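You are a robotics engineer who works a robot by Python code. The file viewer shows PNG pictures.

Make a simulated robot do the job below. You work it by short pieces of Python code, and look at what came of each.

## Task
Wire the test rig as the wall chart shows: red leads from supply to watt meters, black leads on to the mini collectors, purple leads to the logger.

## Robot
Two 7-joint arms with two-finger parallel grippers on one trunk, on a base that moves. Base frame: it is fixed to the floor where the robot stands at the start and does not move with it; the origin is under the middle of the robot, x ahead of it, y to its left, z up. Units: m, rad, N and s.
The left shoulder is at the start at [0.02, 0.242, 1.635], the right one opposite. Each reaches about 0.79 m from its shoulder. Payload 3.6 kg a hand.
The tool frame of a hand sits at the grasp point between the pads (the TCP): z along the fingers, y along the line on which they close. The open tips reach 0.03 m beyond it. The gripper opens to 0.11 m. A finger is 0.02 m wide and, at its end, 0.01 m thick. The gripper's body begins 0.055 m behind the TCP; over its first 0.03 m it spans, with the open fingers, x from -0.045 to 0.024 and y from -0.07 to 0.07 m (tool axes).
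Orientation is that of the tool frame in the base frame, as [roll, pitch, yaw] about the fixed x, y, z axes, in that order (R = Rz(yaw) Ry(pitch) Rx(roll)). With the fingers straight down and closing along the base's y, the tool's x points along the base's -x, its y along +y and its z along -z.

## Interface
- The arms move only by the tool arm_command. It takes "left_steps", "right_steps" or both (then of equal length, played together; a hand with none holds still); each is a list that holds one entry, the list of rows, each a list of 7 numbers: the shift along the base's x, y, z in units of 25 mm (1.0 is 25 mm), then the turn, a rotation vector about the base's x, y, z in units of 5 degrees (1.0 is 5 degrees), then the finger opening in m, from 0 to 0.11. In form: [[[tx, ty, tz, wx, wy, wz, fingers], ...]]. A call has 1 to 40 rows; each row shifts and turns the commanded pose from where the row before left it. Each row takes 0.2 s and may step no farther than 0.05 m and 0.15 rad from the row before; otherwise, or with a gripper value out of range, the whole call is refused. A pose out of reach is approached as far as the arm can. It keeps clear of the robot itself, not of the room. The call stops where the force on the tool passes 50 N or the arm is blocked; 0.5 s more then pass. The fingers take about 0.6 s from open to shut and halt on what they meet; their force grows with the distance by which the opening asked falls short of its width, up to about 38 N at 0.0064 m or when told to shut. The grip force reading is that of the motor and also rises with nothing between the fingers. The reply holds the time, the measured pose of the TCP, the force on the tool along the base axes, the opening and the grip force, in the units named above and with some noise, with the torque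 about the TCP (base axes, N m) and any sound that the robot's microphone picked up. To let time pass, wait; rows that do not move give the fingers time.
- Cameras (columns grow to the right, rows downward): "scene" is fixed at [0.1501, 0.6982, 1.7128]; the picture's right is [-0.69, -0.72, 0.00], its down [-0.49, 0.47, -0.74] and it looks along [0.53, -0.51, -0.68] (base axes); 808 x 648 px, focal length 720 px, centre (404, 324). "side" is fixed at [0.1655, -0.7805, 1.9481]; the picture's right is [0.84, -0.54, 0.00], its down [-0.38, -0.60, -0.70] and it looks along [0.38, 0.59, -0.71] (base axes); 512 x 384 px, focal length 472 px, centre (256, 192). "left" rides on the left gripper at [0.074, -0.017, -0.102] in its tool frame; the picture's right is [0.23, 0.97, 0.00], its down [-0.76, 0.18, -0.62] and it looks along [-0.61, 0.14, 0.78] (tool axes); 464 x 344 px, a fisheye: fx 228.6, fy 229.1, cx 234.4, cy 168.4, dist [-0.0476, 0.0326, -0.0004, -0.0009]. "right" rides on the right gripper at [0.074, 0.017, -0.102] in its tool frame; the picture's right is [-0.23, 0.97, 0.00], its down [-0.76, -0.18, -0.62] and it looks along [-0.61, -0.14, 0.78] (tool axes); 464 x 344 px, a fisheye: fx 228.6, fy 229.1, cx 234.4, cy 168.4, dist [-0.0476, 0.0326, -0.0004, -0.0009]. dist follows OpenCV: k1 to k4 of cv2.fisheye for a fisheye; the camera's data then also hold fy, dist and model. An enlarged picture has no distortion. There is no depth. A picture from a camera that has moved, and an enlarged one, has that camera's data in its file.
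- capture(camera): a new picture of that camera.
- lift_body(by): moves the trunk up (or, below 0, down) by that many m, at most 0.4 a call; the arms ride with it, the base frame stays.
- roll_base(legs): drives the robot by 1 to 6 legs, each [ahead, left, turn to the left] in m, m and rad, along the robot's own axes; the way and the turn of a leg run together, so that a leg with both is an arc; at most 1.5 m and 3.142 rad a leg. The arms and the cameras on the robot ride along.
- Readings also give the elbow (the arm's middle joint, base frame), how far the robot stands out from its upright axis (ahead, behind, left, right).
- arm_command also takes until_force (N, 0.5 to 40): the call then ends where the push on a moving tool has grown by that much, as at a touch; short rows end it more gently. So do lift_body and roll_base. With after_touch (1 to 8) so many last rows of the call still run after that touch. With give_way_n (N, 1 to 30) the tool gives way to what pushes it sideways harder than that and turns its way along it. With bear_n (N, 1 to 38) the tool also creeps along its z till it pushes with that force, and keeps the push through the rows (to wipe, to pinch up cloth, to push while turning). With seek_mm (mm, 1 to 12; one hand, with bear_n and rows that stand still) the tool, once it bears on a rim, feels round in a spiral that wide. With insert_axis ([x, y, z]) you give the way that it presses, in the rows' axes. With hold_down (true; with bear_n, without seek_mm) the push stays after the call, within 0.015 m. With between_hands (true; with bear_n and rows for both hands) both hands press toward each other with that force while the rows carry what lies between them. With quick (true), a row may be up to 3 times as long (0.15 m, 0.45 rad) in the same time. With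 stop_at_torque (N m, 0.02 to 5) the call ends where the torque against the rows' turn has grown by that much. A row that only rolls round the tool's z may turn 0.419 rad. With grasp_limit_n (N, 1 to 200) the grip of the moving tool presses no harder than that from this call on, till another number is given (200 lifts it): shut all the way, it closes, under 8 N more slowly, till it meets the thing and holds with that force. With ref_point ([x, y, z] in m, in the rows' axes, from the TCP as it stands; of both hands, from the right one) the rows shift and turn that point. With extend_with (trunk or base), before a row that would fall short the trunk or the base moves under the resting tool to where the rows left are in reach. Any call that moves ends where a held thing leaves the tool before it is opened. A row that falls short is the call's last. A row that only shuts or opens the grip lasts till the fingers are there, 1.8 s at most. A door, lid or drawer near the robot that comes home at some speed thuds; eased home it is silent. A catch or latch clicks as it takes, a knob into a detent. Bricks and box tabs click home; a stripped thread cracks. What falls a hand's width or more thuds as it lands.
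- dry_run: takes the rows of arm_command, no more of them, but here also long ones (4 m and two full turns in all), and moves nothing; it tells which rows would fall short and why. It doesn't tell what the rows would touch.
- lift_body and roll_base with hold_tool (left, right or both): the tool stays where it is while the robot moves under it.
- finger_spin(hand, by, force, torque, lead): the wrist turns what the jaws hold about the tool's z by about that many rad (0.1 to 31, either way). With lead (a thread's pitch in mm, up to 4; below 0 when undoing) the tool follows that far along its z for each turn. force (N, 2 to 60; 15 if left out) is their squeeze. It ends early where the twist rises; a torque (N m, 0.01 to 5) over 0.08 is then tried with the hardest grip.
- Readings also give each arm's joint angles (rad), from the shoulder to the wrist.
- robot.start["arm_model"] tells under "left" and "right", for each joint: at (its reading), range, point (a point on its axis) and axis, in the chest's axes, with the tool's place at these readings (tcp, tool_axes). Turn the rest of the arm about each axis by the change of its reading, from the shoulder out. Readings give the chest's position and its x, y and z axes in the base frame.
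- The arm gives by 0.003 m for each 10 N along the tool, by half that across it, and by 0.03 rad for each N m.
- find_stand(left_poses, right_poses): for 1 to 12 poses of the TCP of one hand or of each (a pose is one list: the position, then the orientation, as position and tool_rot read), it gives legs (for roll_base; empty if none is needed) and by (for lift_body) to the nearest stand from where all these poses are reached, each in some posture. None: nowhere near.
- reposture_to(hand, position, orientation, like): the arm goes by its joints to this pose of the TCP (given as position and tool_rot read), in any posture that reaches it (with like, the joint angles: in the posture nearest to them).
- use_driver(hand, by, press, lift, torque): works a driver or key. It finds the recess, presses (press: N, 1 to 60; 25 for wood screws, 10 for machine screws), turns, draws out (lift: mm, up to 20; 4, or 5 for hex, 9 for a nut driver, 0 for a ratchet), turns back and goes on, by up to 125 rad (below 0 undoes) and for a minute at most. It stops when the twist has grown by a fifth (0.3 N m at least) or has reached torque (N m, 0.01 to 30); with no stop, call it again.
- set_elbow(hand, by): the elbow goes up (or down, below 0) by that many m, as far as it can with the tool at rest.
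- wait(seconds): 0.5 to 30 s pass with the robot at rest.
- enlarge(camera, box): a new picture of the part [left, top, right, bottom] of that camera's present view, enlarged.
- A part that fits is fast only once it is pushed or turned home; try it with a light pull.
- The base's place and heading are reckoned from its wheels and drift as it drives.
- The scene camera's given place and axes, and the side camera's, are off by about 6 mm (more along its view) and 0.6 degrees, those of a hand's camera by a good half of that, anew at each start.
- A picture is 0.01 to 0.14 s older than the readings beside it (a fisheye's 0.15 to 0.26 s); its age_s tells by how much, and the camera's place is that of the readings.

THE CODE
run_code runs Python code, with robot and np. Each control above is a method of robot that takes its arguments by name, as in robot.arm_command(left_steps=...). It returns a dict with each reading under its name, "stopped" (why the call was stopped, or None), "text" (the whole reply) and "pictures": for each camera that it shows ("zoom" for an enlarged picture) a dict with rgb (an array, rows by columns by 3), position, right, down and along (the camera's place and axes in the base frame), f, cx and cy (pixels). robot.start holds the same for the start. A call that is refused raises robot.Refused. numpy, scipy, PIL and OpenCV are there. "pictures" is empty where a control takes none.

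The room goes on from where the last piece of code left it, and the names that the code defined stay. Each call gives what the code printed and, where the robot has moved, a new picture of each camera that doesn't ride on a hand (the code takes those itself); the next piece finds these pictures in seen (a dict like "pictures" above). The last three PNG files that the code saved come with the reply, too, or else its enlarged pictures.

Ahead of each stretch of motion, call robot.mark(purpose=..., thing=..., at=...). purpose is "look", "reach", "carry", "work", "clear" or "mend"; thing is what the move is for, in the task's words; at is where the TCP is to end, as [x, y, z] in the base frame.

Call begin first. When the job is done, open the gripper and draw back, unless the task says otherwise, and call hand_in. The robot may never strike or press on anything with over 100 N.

Request:
begin()

```text
The code runs in /workdir/runs/start0.
clock: 0.0
left_position: [0.3951, 0.111, 1.1998]
left_tool_rot: [3.141, 0.001, 3.141]
left_wrist_force: [-1.2, 0.2, 1.0]
left_moment: [0.01, 0.02, 0.01]
left_finger_gap: 0.11
left_finger_force: 0.0
left_joint angles: [0.262, -0.08, -0.332, 1.564, 0.869, -2.325, 1.201]
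left_elbow: [0.1269, 0.208, 1.342]
right_position: [0.3577, -0.2057, 1.1132]
right_tool_rot: [3.141, 0.001, -3.141]
right_wrist_force: [-0.3, -0.1, -0.3]
right_moment: [0.02, 0.03, 0.02]
right_finger_gap: 0.1099
right_finger_force: 0.0
right_joint angles: [0.068, -0.005, -0.112, 1.527, 0.635, -1.946, 0.745]
right_elbow: [0.0707, -0.2384, 1.3262]
trunk travel left (down, up): [-0.748, 0.015]
robot x, y, heading: [0.0011, -0.0009, 0.001]
stands out: [0.452, 0.285, 0.299, 0.295]
chest position: [-0.0007, -0.0001, 1.6342]
chest axes: [[1.0, 0.0, 0.0001], [0.0, 1.0, 0.0], [-0.0001, 0.0, 1.0]]
at 0 s; pictures: scene, side
```

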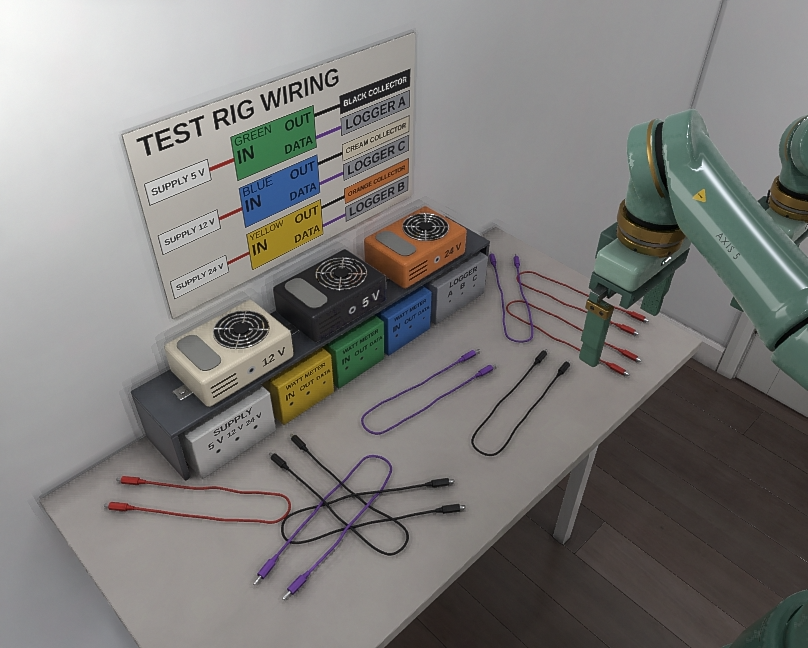

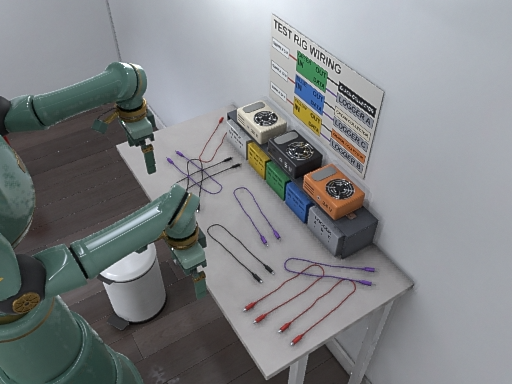

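```python
from PIL import Image
import cv2
print(robot.start.keys())
print(robot.start['arm_model'])
for k,v in robot.start['pictures'].items():
    print(k,{a:b for a,b in v.items() if a!='rgb'}, v['rgb'].shape)
def save(p,name):
    Image.fromarray(p['rgb'] if isinstance(p,dict) else p).save(name)
z=robot.enlarge(camera='scene',box=[110,20,430,330]); save(z['pictures']['zoom'],'a.png')
print({a:b for a,b in z['pictures']['zoom'].items() if a!='rgb'}, z['pictures']['zoom']['rgb'].shape)
z=robot.enlarge(camera='scene',box=[150,290,350,490]); save(z['pictures']['zoom'],'b.png')
z=robot.enlarge(camera='scene',box=[310,190,510,390]); save(z['pictures']['zoom'],'c.png')
```

```text
dict_keys(['stopped', 'text', 'clock', 'left_position', 'left_tool_rot', 'left_wrist_force', 'left_moment', 'left_finger_gap', 'left_finger_force', 'left_joint angles', 'left_elbow', 'right_position', 'right_tool_rot', 'right_wrist_force', 'right_moment', 'right_finger_gap', 'right_finger_force', 'right_joint angles', 'right_elbow', 'trunk travel left (down, up)', 'robot x, y, heading', 'stands out', 'chest position', 'chest axes', 'pictures', 'arm_model'])
{'left': {'at': [0.26162, -0.07941, -0.33126, 1.56364, 0.86952, -2.32443, 1.20061], 'range': [[-1.15192, 2.96706], [-0.40143, 2.56563], [-2.56563, 2.56563], [0.03491, 2.51327], [-2.86234, 2.86234], [-2.86234, 2.86234], [-3.00197, 3.00197]], 'point': [[0.0195, 0.1737, 0.0003], [0.0195, 0.2418, 0.0002], [0.0437, 0.2343, -0.0899], [0.1265, 0.2075, -0.2923], [0.2175, 0.1754, -0.2962], [0.3955, 0.1118, -0.2447], [0.3955, 0.1118, -0.2997]], 'axis': [[0.0, -1.0, 0.0], [0.9659, 0.0, 0.2588], [-0.258, 0.0794, 0.9629], [-0.3335, -0.9427, -0.0116], [-0.9085, 0.3247, -0.2629], [-0.8072, -0.3132, 0.5003], [0.0001, 0.0001, 1.0]], 'slides': [False, False, False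, False, False, False, False], 'tcp': [0.3954, 0.1118, -0.4347], 'tool_axes': [[-1.0, 0.0, 0.0002], [0.0, 1.0, -0.0001], [-0.0001, -0.0001, -1.0]]}, 'right': {'at': [0.06737, -0.00506, -0.11153, 1.52804, 0.63617, -1.94639, 0.74526], 'range': [[-1.15192, 2.96706], [-0.40143, 2.56563], [-2.56563, 2.56563], [0.03491, 2.51327], [-2.86234, 2.86234], [-2.86234, 2.86234], [-3.00197, 3.00197]], 'point': [[0.0195, -0.1736, 0.0003], [0.0195, -0.2416, 0.0003], [0.0259, -0.2412, -0.0931], [0.0695, -0.2368, -0.309], [0.1618, -0.2266, -0.3359], [0.3564, -0.2047, -0.331], [0.3564, -0.2048, -0.386]], 'axis': [[0.0, -1.0, 0.0], [-0.9977, 0.0, -0.0675], [0.0675, 0.005, -0.9977], [0.1114, -0.9938, 0.0025], [0.9935, 0.1114, 0.0249], [0.5874, -0.6364, -0.5001], [0.0001, -0.0001, -1.0]], 'slides': [False, False, False, False, False, False, False], 'tcp': [0.3564, -0.2048, -0.521], 'tool_axes': [[-1.0, -0.0001, -0.0001], [-0.0001, 1.0, -0.0001], [0.0001, -0.0001, -1.0]]}}
scene {'position': array([0.1501, 0.6982, 1.7128]), 'right': array([-0.691 , -0.7229,  0.    ]), 'down': array([-0.488 ,  0.4664, -0.7378]), 'along': array([ 0.5333, -0.5098, -0.675 ]), 'f': 719.9, 'cx': 404.0, 'cy': 324.0, 'age_s': 0.032} (648, 808, 3)
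right {'position': array([ 0.2838, -0.1884,  1.215 ]), 'right': array([0.2265, 0.974 , 0.0016]), 'down': array([ 0.7605, -0.1779,  0.6245]), 'along': array([ 0.6086, -0.1403, -0.7811]), 'f': 228.6, 'cx': 234.4, 'cy': 168.4, 'fy': 229.1, 'dist': array([-0.0476,  0.0326, -0.0004, -0.0009]), 'model': 'fisheye', 'age_s': 0.246} (344, 464, 3)
left {'position': array([0.3227, 0.0949, 1.3017]), 'right': array([-2.283e-01,  9.735e-01, -5.000e-04]), 'down': array([0.7616, 0.1788, 0.6229]), 'along': array([ 0.6065,  0.1419, -0.7823]), 'f': 228.6, 'cx': 234.4, 'cy': 168.4, 'fy': 229.1, 'dist': array([-0.0476,  0.0326, -0.0004, -0.0009]), 'model': 'fisheye', 'age_s': 0.193} (344, 464, 3)
side {'position': array([ 0.1655, -0.7805,  1.9481]), 'right': array([ 0.8441, -0.5362,  0.    ]), 'down': array([-0.383 , -0.603 , -0.6998]), 'along': array([ 0.3752,  0.5907, -0.7143]), 'f': 471.6, 'cx': 256.0, 'cy': 192.0, 'age_s': 0.039} (384, 512, 3)
{'position': array([0.1501, 0.6982, 1.7128]), 'right': array([-0.691 , -0.7229,  0.    ]), 'down': array([-0.488 ,  0.4664, -0.7378]), 'along': array([ 0.5333, -0.5098, -0.675 ]), 'f': 1504.9, 'cx': 684.1, 'cy': 635.5, 'age_s': 0.032} (648, 808, 3)
at 0 s; pictures: a.png, b.png, c.png
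```

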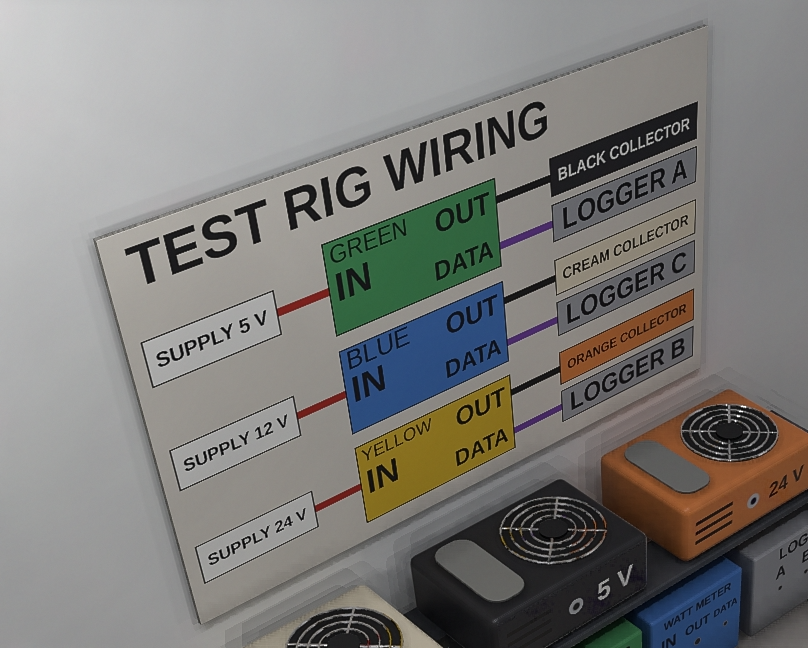

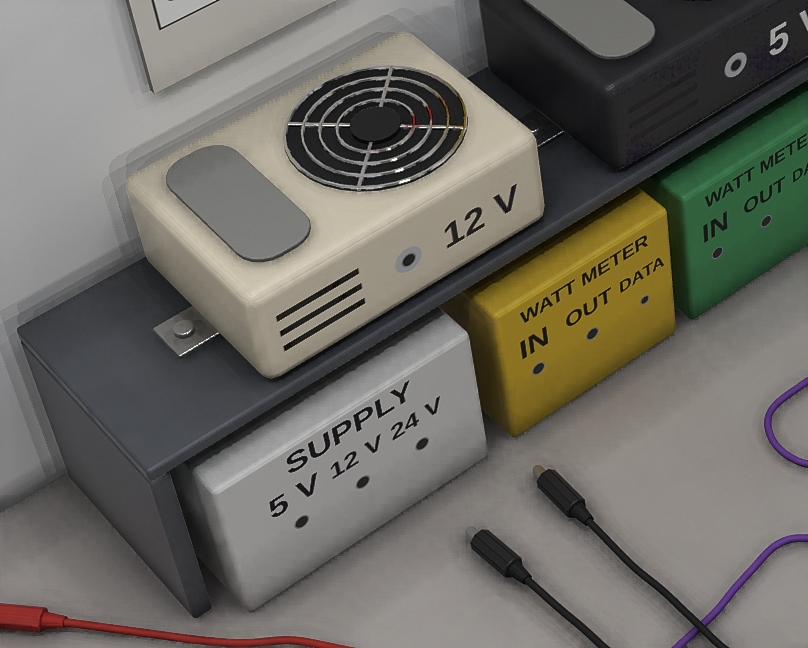

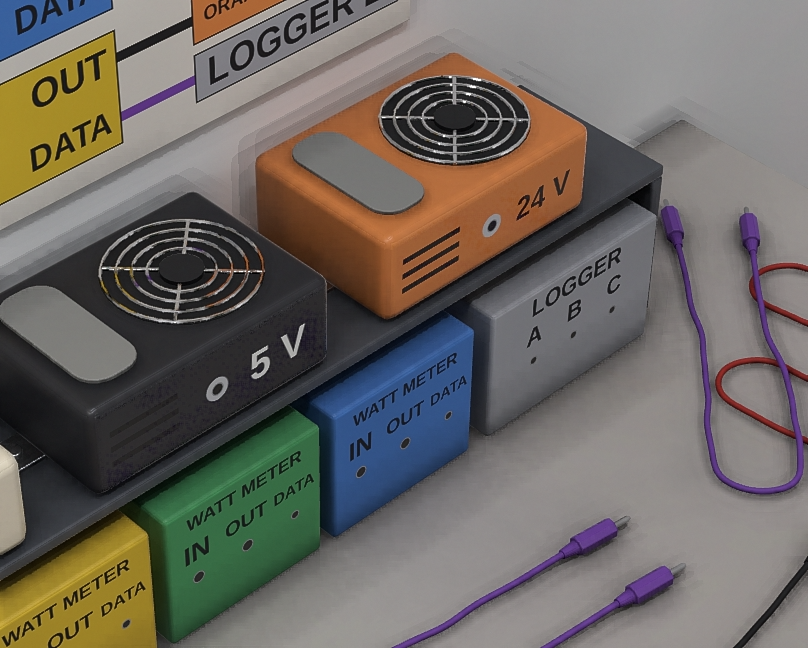

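```python
z=robot.enlarge(camera='scene',box=[90,410,330,610]); save(z['pictures']['zoom'],'a.png')
z=robot.enlarge(camera='scene',box=[260,400,500,600]); save(z['pictures']['zoom'],'b.png')
z=robot.enlarge(camera='scene',box=[440,230,680,430]); save(z['pictures']['zoom'],'c.png')
```

```text
at 0 s; pictures: a.png, b.png, c.png
```

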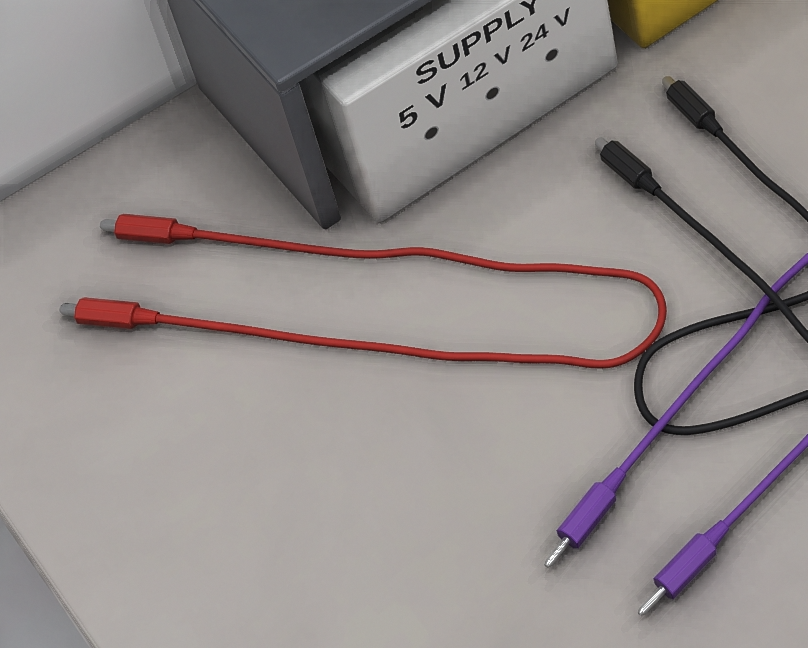

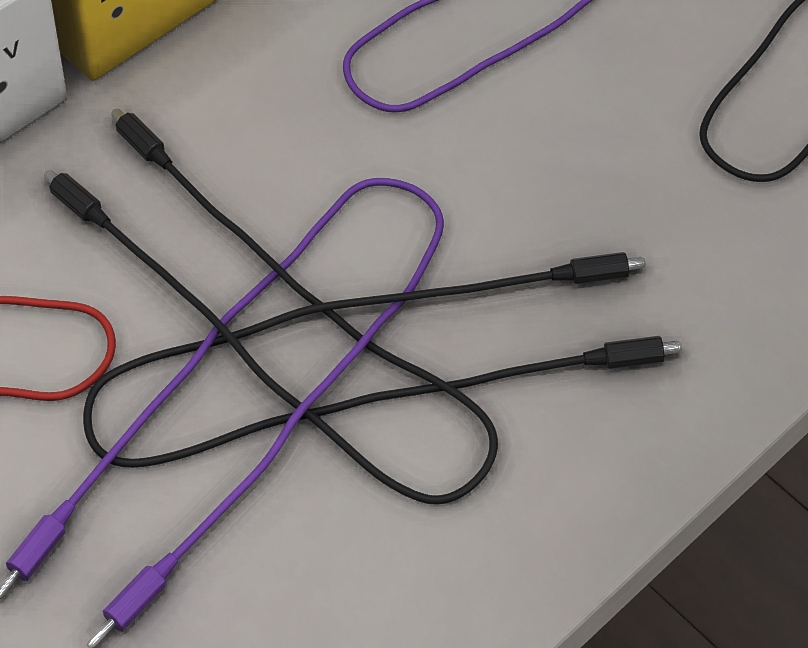

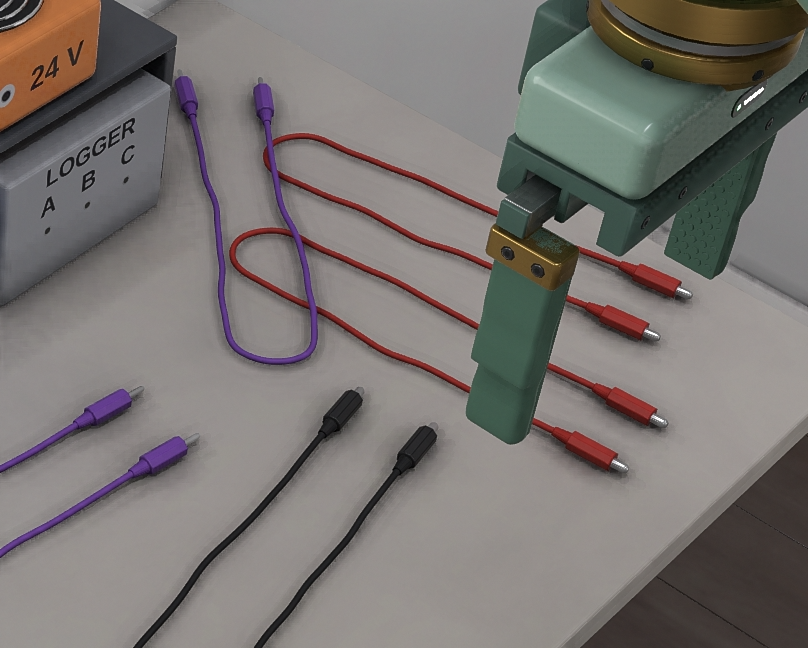

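```python
def up(p,name,k=2):
    im=p['rgb'] if isinstance(p,dict) else p
    Image.fromarray(cv2.resize(im,None,fx=k,fy=k,interpolation=cv2.INTER_CUBIC)).save(name)
L0=robot.capture(camera='left')['pictures']['left']; R0=robot.capture(camera='right')['pictures']['right']
up(L0,'a.png');up(R0,'b.png')
z=robot.enlarge(camera='side',box=[140,90,420,360]); save(z['pictures']['zoom'],'c.png')
```

```text
at 0 s; pictures: a.png, b.png, c.png
```

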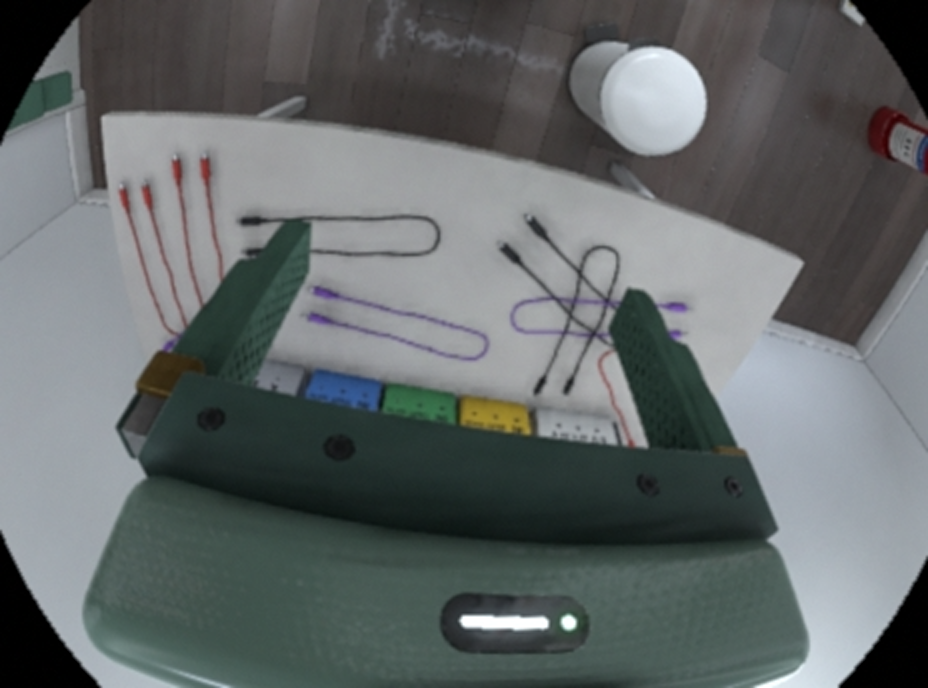

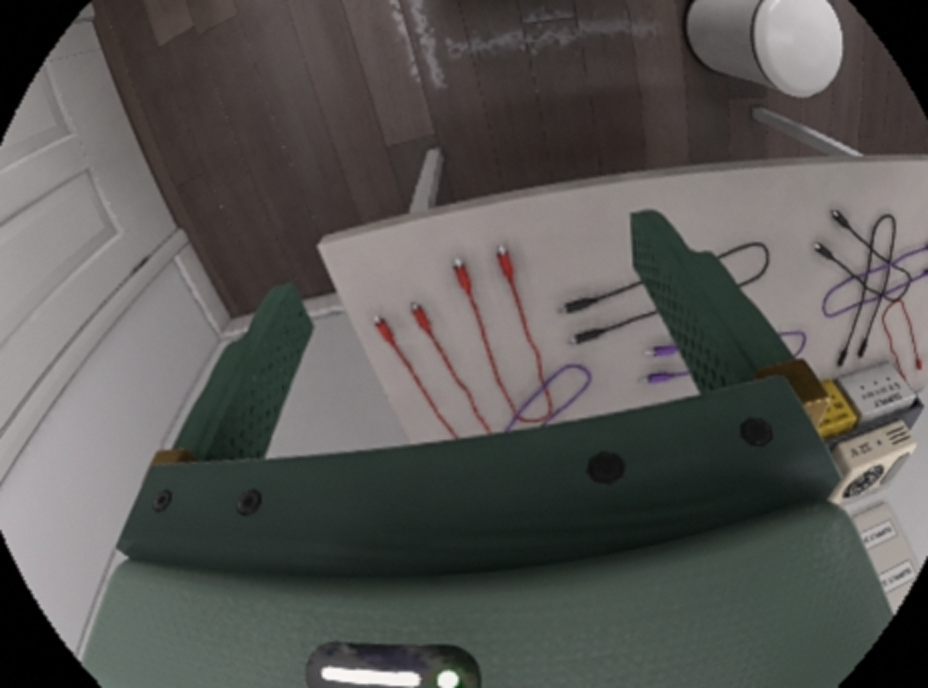

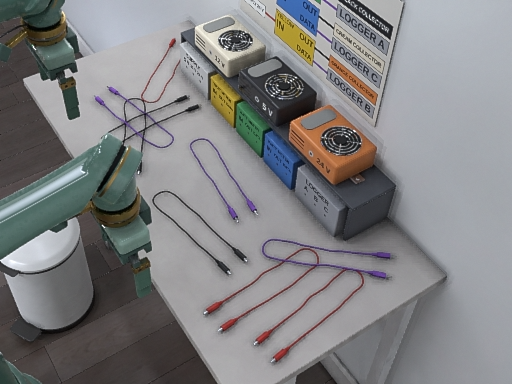

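```python
Z={}
def zoom(cam,box,name=None):
    p=robot.enlarge(camera=cam,box=[int(b) for b in box])['pictures']['zoom']
    if name: Z[name]=p
    return p
def ray(p,u,v):
    if p.get('model')=='fisheye':
        K=np.array([[p['f'],0,p['cx']],[0,p['fy'],p['cy']],[0,0,1]])
        xy=cv2.fisheye.undistortPoints(np.array([[[u,v]]],float),K,np.array(p['dist'],float))[0,0]
    else:
        xy=((u-p['cx'])/p['f'],(v-p['cy'])/p.get('fy',p['f']))
    d=xy[0]*np.array(p['right'])+xy[1]*np.array(p['down'])+np.array(p['along'])
    return np.array(p['position']),d/np.linalg.norm(d)
def proj(p,X):
    d=np.array(X)-p['position']; c=np.array([d@p['right'],d@p['down'],d@p['along']])
    if p.get('model')=='fisheye':
        r=np.hypot(c[0],c[1]); th=np.arctan2(r,c[2]); k=p['dist']
        td=th*(1+k[0]*th**2+k[1]*th**4+k[2]*th**6+k[3]*th**8)
        return np.array([p['cx']+p['f']*td*c[0]/r,p['cy']+p['fy']*td*c[1]/r])
    return np.array([p['cx']+p['f']*c[0]/c[2],p['cy']+p.get('fy',p['f'])*c[1]/c[2]])
def tri(rays):
    A=np.zeros((3,3));b=np.zeros(3)
    for o,d in rays:
        M=np.eye(3)-np.outer(d,d);A+=M;b+=M@o
    X=np.linalg.solve(A,b)
    return X,[np.linalg.norm(np.cross(X-o,d)) for o,d in rays]
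def onplane(r,k,val):
    o,d=r; return o+d*(val-o[k])/d[k]
save(zoom('side',[215,105,300,169],'sd1'),'a.png')
save(zoom('side',[235,140,320,204],'sd2'),'b.png')
save(zoom('side',[275,175,360,239],'sd3'),'c.png')
for k in ['sd1','sd2','sd3']: print({a:b for a,b in Z[k].items() if a!='rgb'})
```

```text
{'position': array([ 0.1655, -0.7805,  1.9481]), 'right': array([ 0.8441, -0.5362,  0.    ]), 'down': array([-0.383 , -0.603 , -0.6998]), 'along': array([ 0.3752,  0.5907, -0.7143]), 'f': 2829.3, 'cx': 247.0, 'cy': 522.0, 'age_s': 0.039}
{'position': array([ 0.1655, -0.7805,  1.9481]), 'right': array([ 0.8441, -0.5362,  0.    ]), 'down': array([-0.383 , -0.603 , -0.6998]), 'along': array([ 0.3752,  0.5907, -0.7143]), 'f': 2829.3, 'cx': 127.0, 'cy': 312.0, 'age_s': 0.039}
{'position': array([ 0.1655, -0.7805,  1.9481]), 'right': array([ 0.8441, -0.5362,  0.    ]), 'down': array([-0.383 , -0.603 , -0.6998]), 'along': array([ 0.3752,  0.5907, -0.7143]), 'f': 2829.3, 'cx': -113.0, 'cy': 102.0, 'age_s': 0.039}
at 0 s; pictures: a.png, b.png, c.png
```

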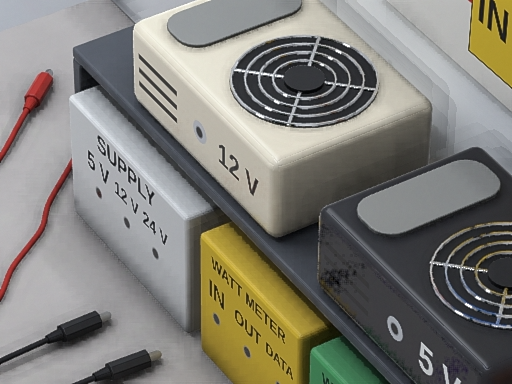

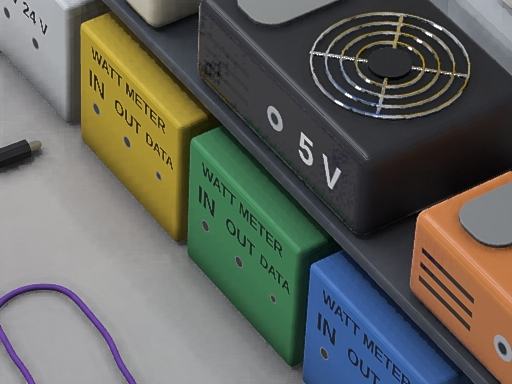

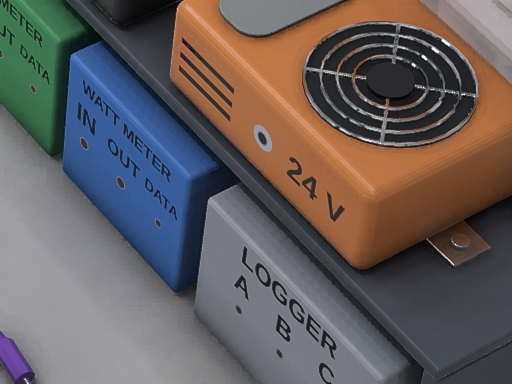

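```python
save(zoom('scene',[195,350,330,458],'sc1'),'a.png')
save(zoom('scene',[300,290,435,398],'sc2'),'b.png')
save(zoom('scene',[375,235,510,343],'sc3'),'c.png')
```

```text
at 0 s; pictures: a.png, b.png, c.png
```

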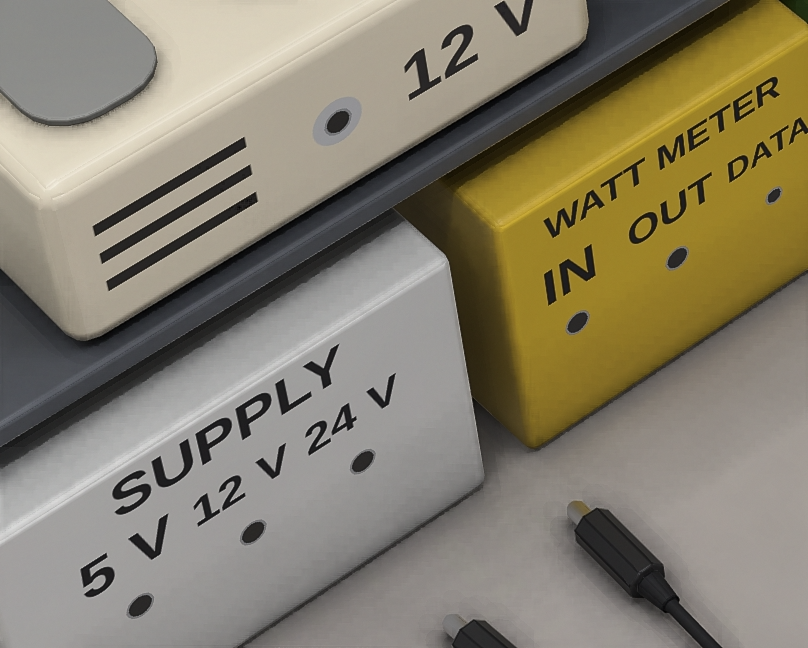

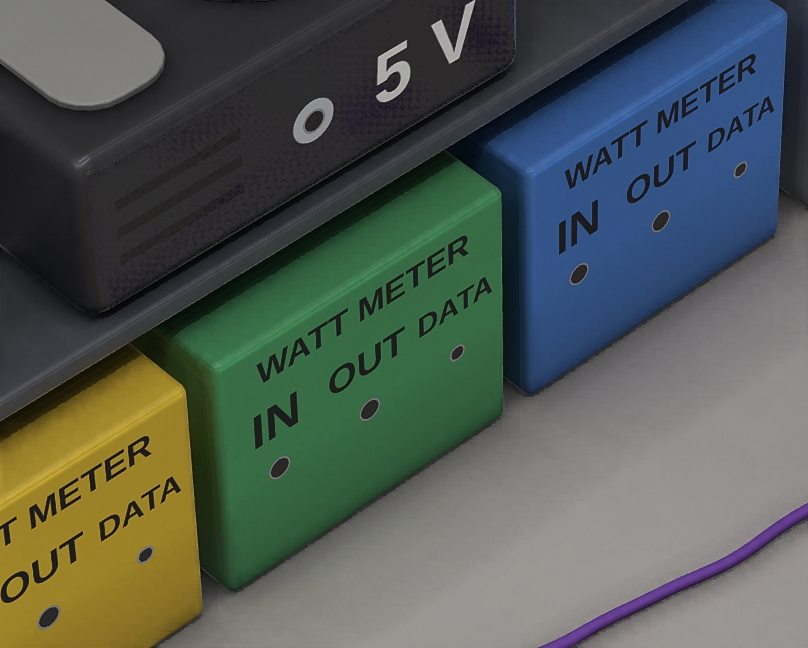

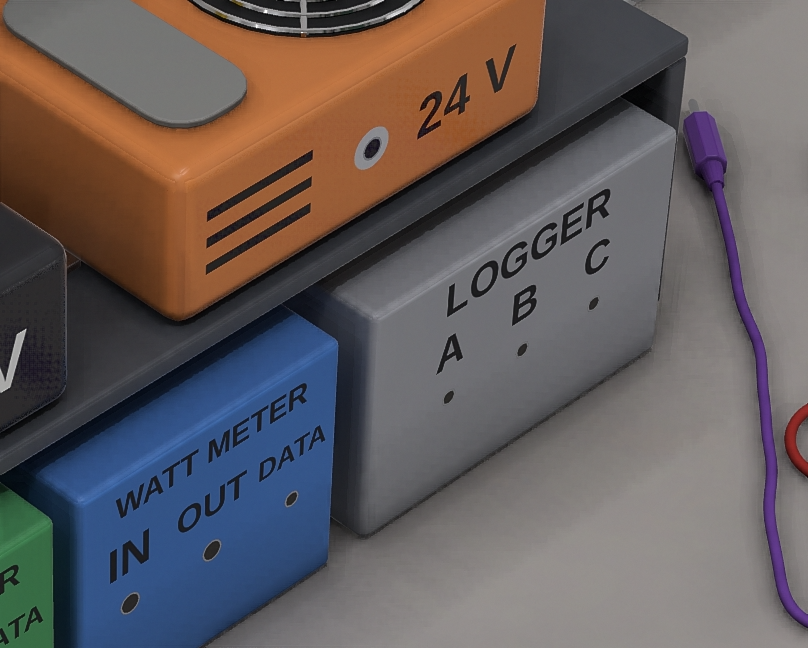

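```python
save(zoom('side',[290,205,375,269],'sd4'),'a.png')
p=zoom('left',[120,150,320,240],'l1'); save(p,'b.png'); print({a:b for a,b in p.items() if a!='rgb'},p['rgb'].shape)
p=zoom('right',[170,110,320,220],'r1'); save(p,'c.png'); print({a:b for a,b in p.items() if a!='rgb'})
```

```text
{'position': array([0.3227, 0.0949, 1.3017]), 'right': array([-2.283e-01,  9.735e-01, -5.000e-04]), 'down': array([0.7616, 0.1788, 0.6229]), 'along': array([ 0.6065,  0.1419, -0.7823]), 'f': 468.8, 'cx': 270.6, 'cy': 168.2, 'age_s': 0.193} (464, 464, 3)
{'position': array([ 0.2838, -0.1884,  1.215 ]), 'right': array([0.2265, 0.974 , 0.0016]), 'down': array([ 0.7605, -0.1779,  0.6245]), 'along': array([ 0.6086, -0.1403, -0.7811]), 'f': 658.6, 'cx': 196.1, 'cy': 242.9, 'age_s': 0.246}
at 0 s; pictures: a.png, b.png, c.png
```

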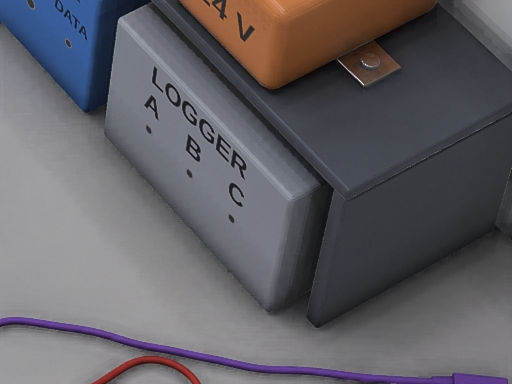

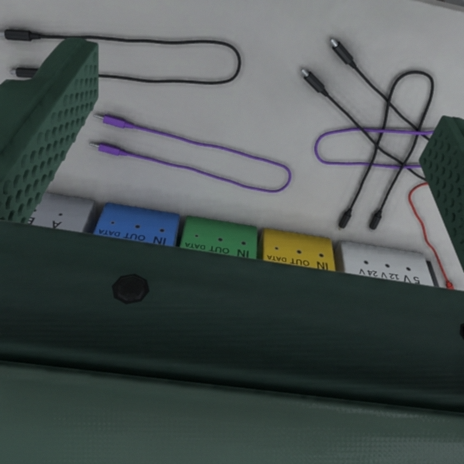

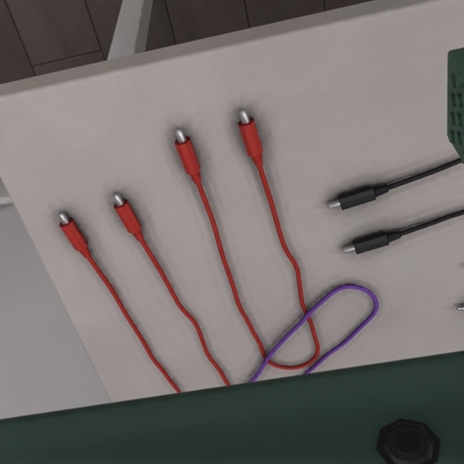

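```python
from scipy import ndimage as ndi
def cent(p,u,v,r=12):
    im=p['rgb'].astype(float).mean(2) if True else None
    u0,v0=int(round(u)),int(round(v))
    x0,y0=max(u0-r,0),max(v0-r,0)
    w=im[y0:v0+r+1,x0:u0+r+1]
    w=ndi.gaussian_filter(w,0.5)
    c=ndi.uniform_filter(w,2)[v0-y0,u0-x0]
    # brightest level on a ring around
    bg=np.percentile(w,70)
    th=(c+bg)/2
    lab,n=ndi.label(w<th)
    l=lab[v0-y0,u0-x0]
    if l==0: return np.array([u,v]),0
    yy,xx=np.nonzero(lab==l)
    return np.array([xx.mean()+x0,yy.mean()+y0]),len(xx)
obs0={
'S5':[('sc1',140,605),('sd1',98,193)],
'S12':[('sc1',253,532),('sd1',126,223)],
'S24':[('sc1',362,461),('sd1',155,254)],
'Yin':[('sc1',578,321),('sd2',96,108)],
'Yout':[('sc1',677,258),('sd2',127,142)],
'Ydata':[('sc1',774,195),('sd2',158,176)],
'Gin':[('sc2',280,467),('sd2',206,226)],
'Gout':[('sc2',369,409),('sd2',239,262)],
'Gdata':[('sc2',457,352),('sd2',273,299)],
'Bin':[('sc2',579,273),('sd3',84,144)],
'Bout':[('sc2',660,221),('sd3',121,183)],
'Bdata':[('sc2',740,169),('sd3',158,223)],
'LA':[('sc3',448,396),('sd4',149,129)],
'LB':[('sc3',522,349),('sd4',189,173)],
'LC':[('sc3',593,303),('sd4',231,218)],
'Ccream':[('sc1',338,121),('sd1',199,132)],
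'Cblack':[('sc2',313,121),('sd2',275,118)],
'Corange':[('sc3',372,148),('sd3',262,138)],
}
S0={};obsS={}
for k,o in obs0.items():
    rs=[];info=[]
    for n,u,v in o:
        c,a=cent(Z[n],u,v,r=16 if n[:2]=='sc' else 9)
        if a==0 or np.hypot(*(c-[u,v]))>2: c=np.array([u,v],float); a=-a
        rs.append(ray(Z[n],*c)); info.append((n,c.round(1),a)); obsS.setdefault(k,[]).append((Z[n],c))
    X,e=tri(rs);S0[k]=X
    print(k,X.round(4),np.round(e,4),info)
```

```text
S5 [0.8297 0.4351 0.8336] [0.0026 0.0026] [('sc1', array([139.8, 605.3]), 338), ('sd1', array([ 98.4, 192.4]), 37)]
S12 [0.8299 0.401  0.8332] [0.0027 0.0027] [('sc1', array([252.7, 532. ]), 322), ('sd1', array([126.5, 222.5]), 40)]
S24 [0.8298 0.3671 0.8331] [0.0027 0.0027] [('sc1', array([362.2, 461.1]), 312), ('sd1', array([154.8, 252.9]), 41)]
Yin [0.8301 0.297  0.8321] [0.0029 0.0029] [('sc1', array([577.1, 322.2]), 270), ('sd2', array([ 95.9, 108.6]), 34)]
Yout [0.8301 0.2629 0.8319] [0.0029 0.0029] [('sc1', array([676.8, 257.6]), 257), ('sd2', array([126.6, 141.4]), 37)]
Ydata [0.8303 0.2288 0.8312] [0.003 0.003] [('sc1', array([773.5, 195.2]), 118), ('sd2', array([158.2, 175.5]), 17)]
Gin [0.8304 0.1798 0.8308] [0.0031 0.0031] [('sc2', array([279.2, 467.2]), 212), ('sd2', array([204.8, 225.5]), 35)]
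Gout [0.8306 0.1458 0.8303] [0.0032 0.0032] [('sc2', array([369.2, 409.1]), 207), ('sd2', array([238.3, 261.4]), 35)]
Gdata [0.8307 0.1116 0.8298] [0.0033 0.0033] [('sc2', array([456.8, 352.3]), 93), ('sd2', array([272.6, 298.4]), 16)]
Bin [0.8309 0.0625 0.8291] [0.0034 0.0034] [('sc2', array([578.6, 273.6]), 193), ('sd3', array([ 83.7, 143.2]), 40)]
Bout [0.8311 0.0283 0.8286] [0.0035 0.0035] [('sc2', array([660.4, 220.7]), 183), ('sd3', array([120.3, 182.7]), 42)]
Bdata [ 0.8312 -0.0058  0.8282] [0.0035 0.0035] [('sc2', array([740. , 169.4]), 79), ('sd3', array([157.7, 222.8]), 20)]
LA [ 0.8314 -0.076   0.8272] [0.0037 0.0037] [('sc3', array([448.3, 396.7]), 83), ('sd4', array([148.1, 129.3]), 25)]
LB [ 0.8317 -0.1104  0.8265] [0.0038 0.0038] [('sc3', array([521.8, 349.4]), 78), ('sd4', array([189.1, 173.5]), 27)]
LC [ 0.8319 -0.1445  0.8259] [0.0039 0.0039] [('sc3', array([593.2, 303.2]), 77), ('sd4', array([231.1, 218.5]), 27)]
Ccream [0.8487 0.3452 0.9315] [0.0021 0.0021] [('sc1', array([337.6, 121.5]), 354), ('sd1', array([198.7, 131.7]), 47)]
Cblack [0.8494 0.145  0.929 ] [0.0025 0.0025] [('sc2', array([313.6, 120.8]), 271), ('sd2', array([273.9, 118.3]), 56)]
Corange [ 0.8502 -0.0556  0.9264] [0.0029 0.0029] [('sc3', array([371.8, 148.1]), 207), ('sd3', array([261.8, 138. ]), 71)]
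at 0 s; pictures: none, as the robot has not moved
```

```python
save(zoom('scene',[535,290,670,398],'scR'),'a.png')
save(zoom('scene',[225,520,360,628],'scP'),'b.png')
save(zoom('side',[235,295,320,359],'sdR'),'c.png')
```

```text
at 0 s; pictures: a.png, b.png, c.png
```

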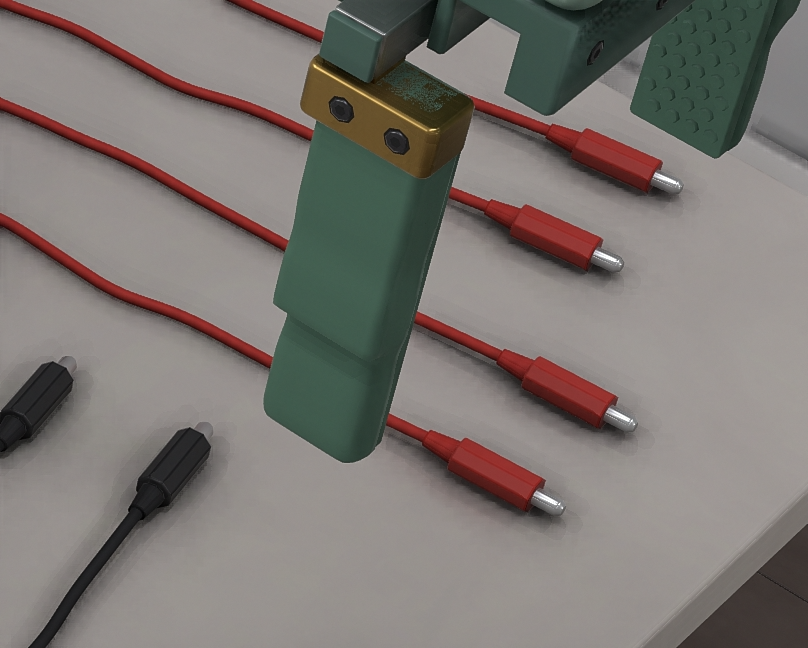

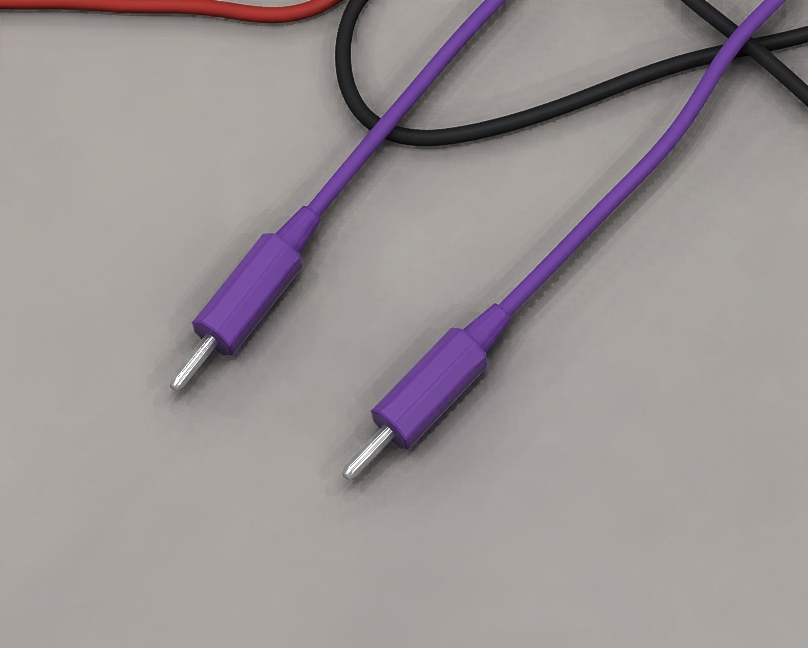

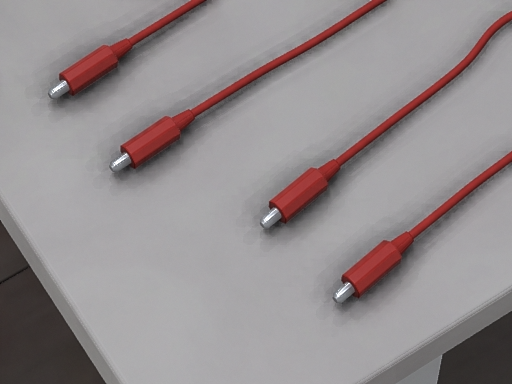

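```python
p=zoom('right',[180,115,265,180],'rR'); up(p,'a.png')
p=zoom('left',[225,165,315,235],'lS1'); up(p,'b.png')
p=zoom('left',[135,135,235,225],'lS2'); up(p,'c.png')
```

```text
at 0 s; pictures: a.png, b.png, c.png
```

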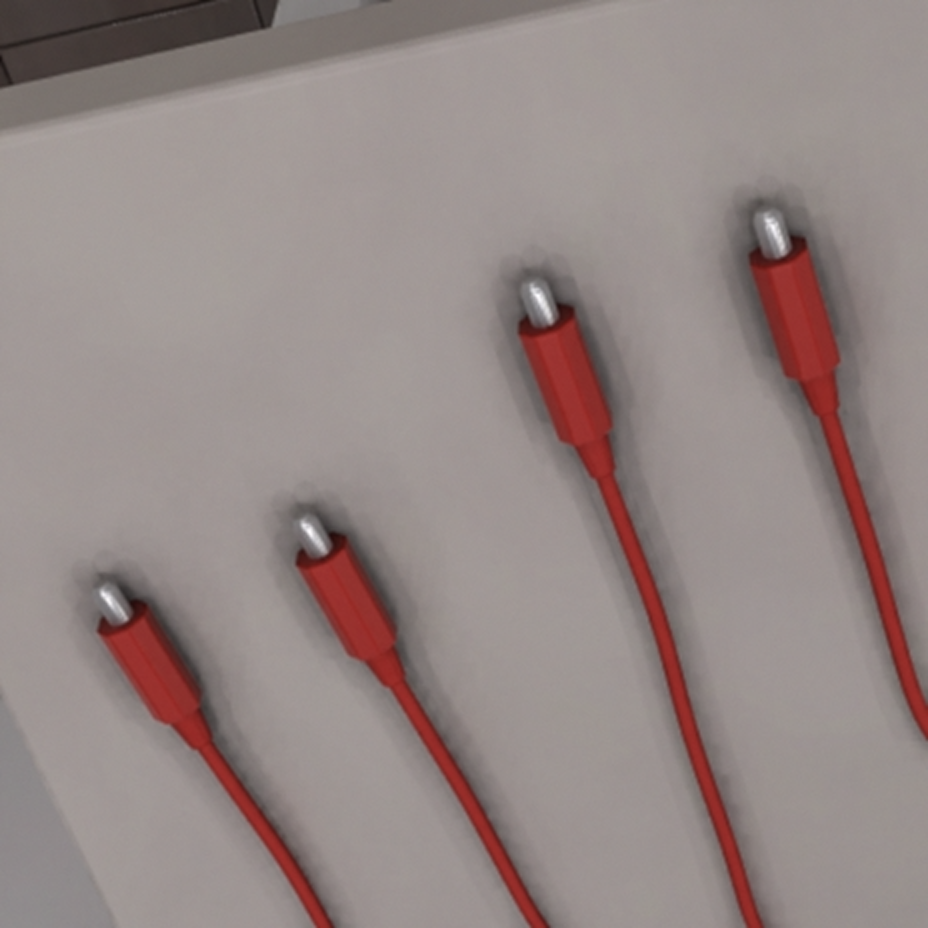

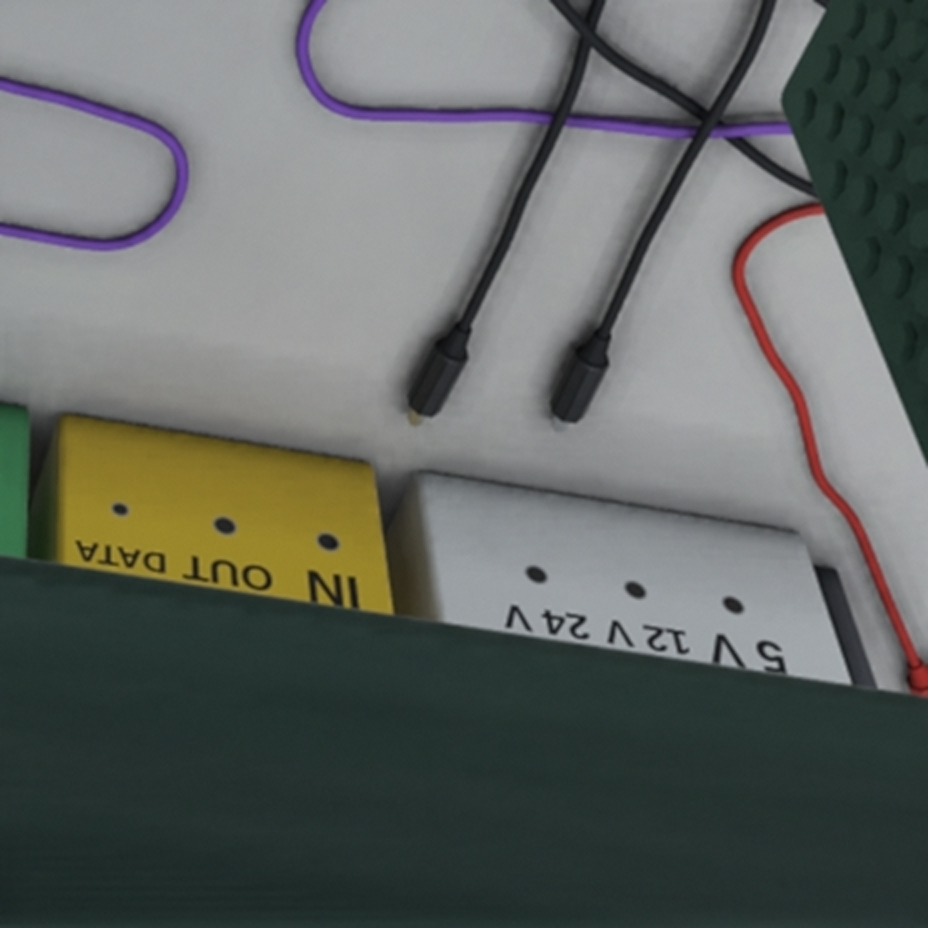

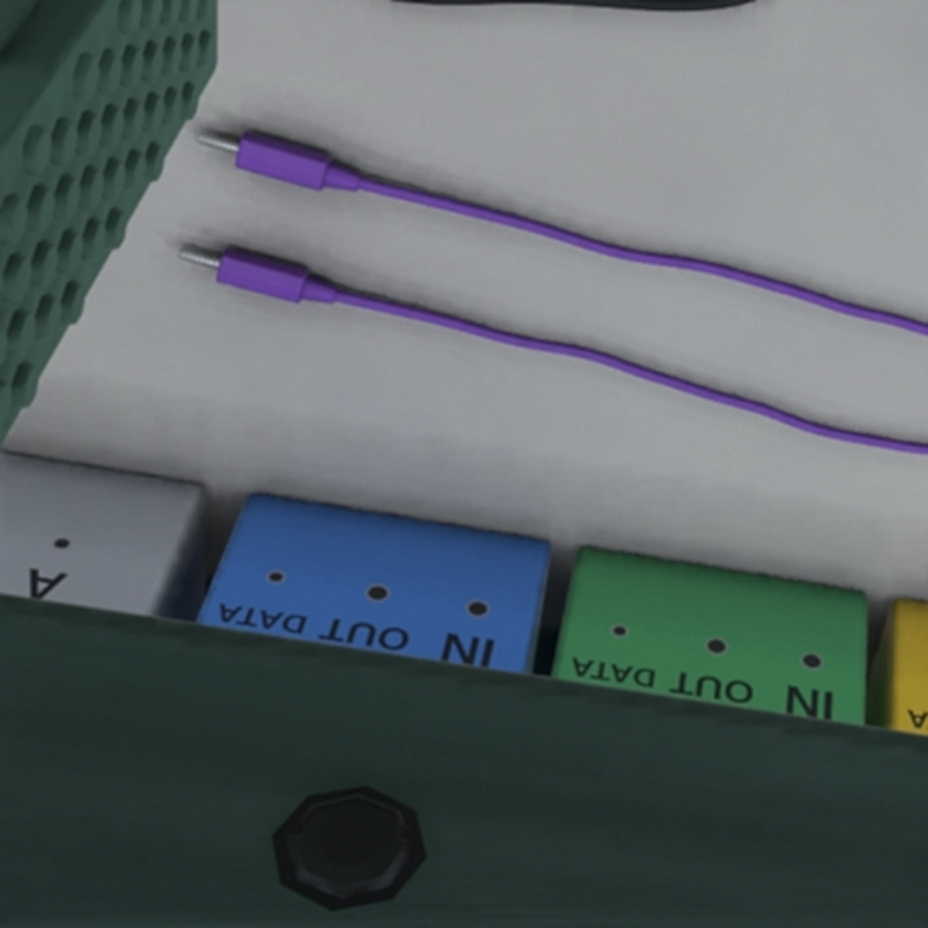

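```python
p=zoom('left',[240,95,350,180],'lP'); up(p,'a.png')
p=zoom('side',[160,135,245,199],'sdP'); up(p,'b.png')
save(zoom('scene',[375,445,510,553],'scK'),'c.png')
```

```text
at 0 s; pictures: a.png, b.png, c.png
```

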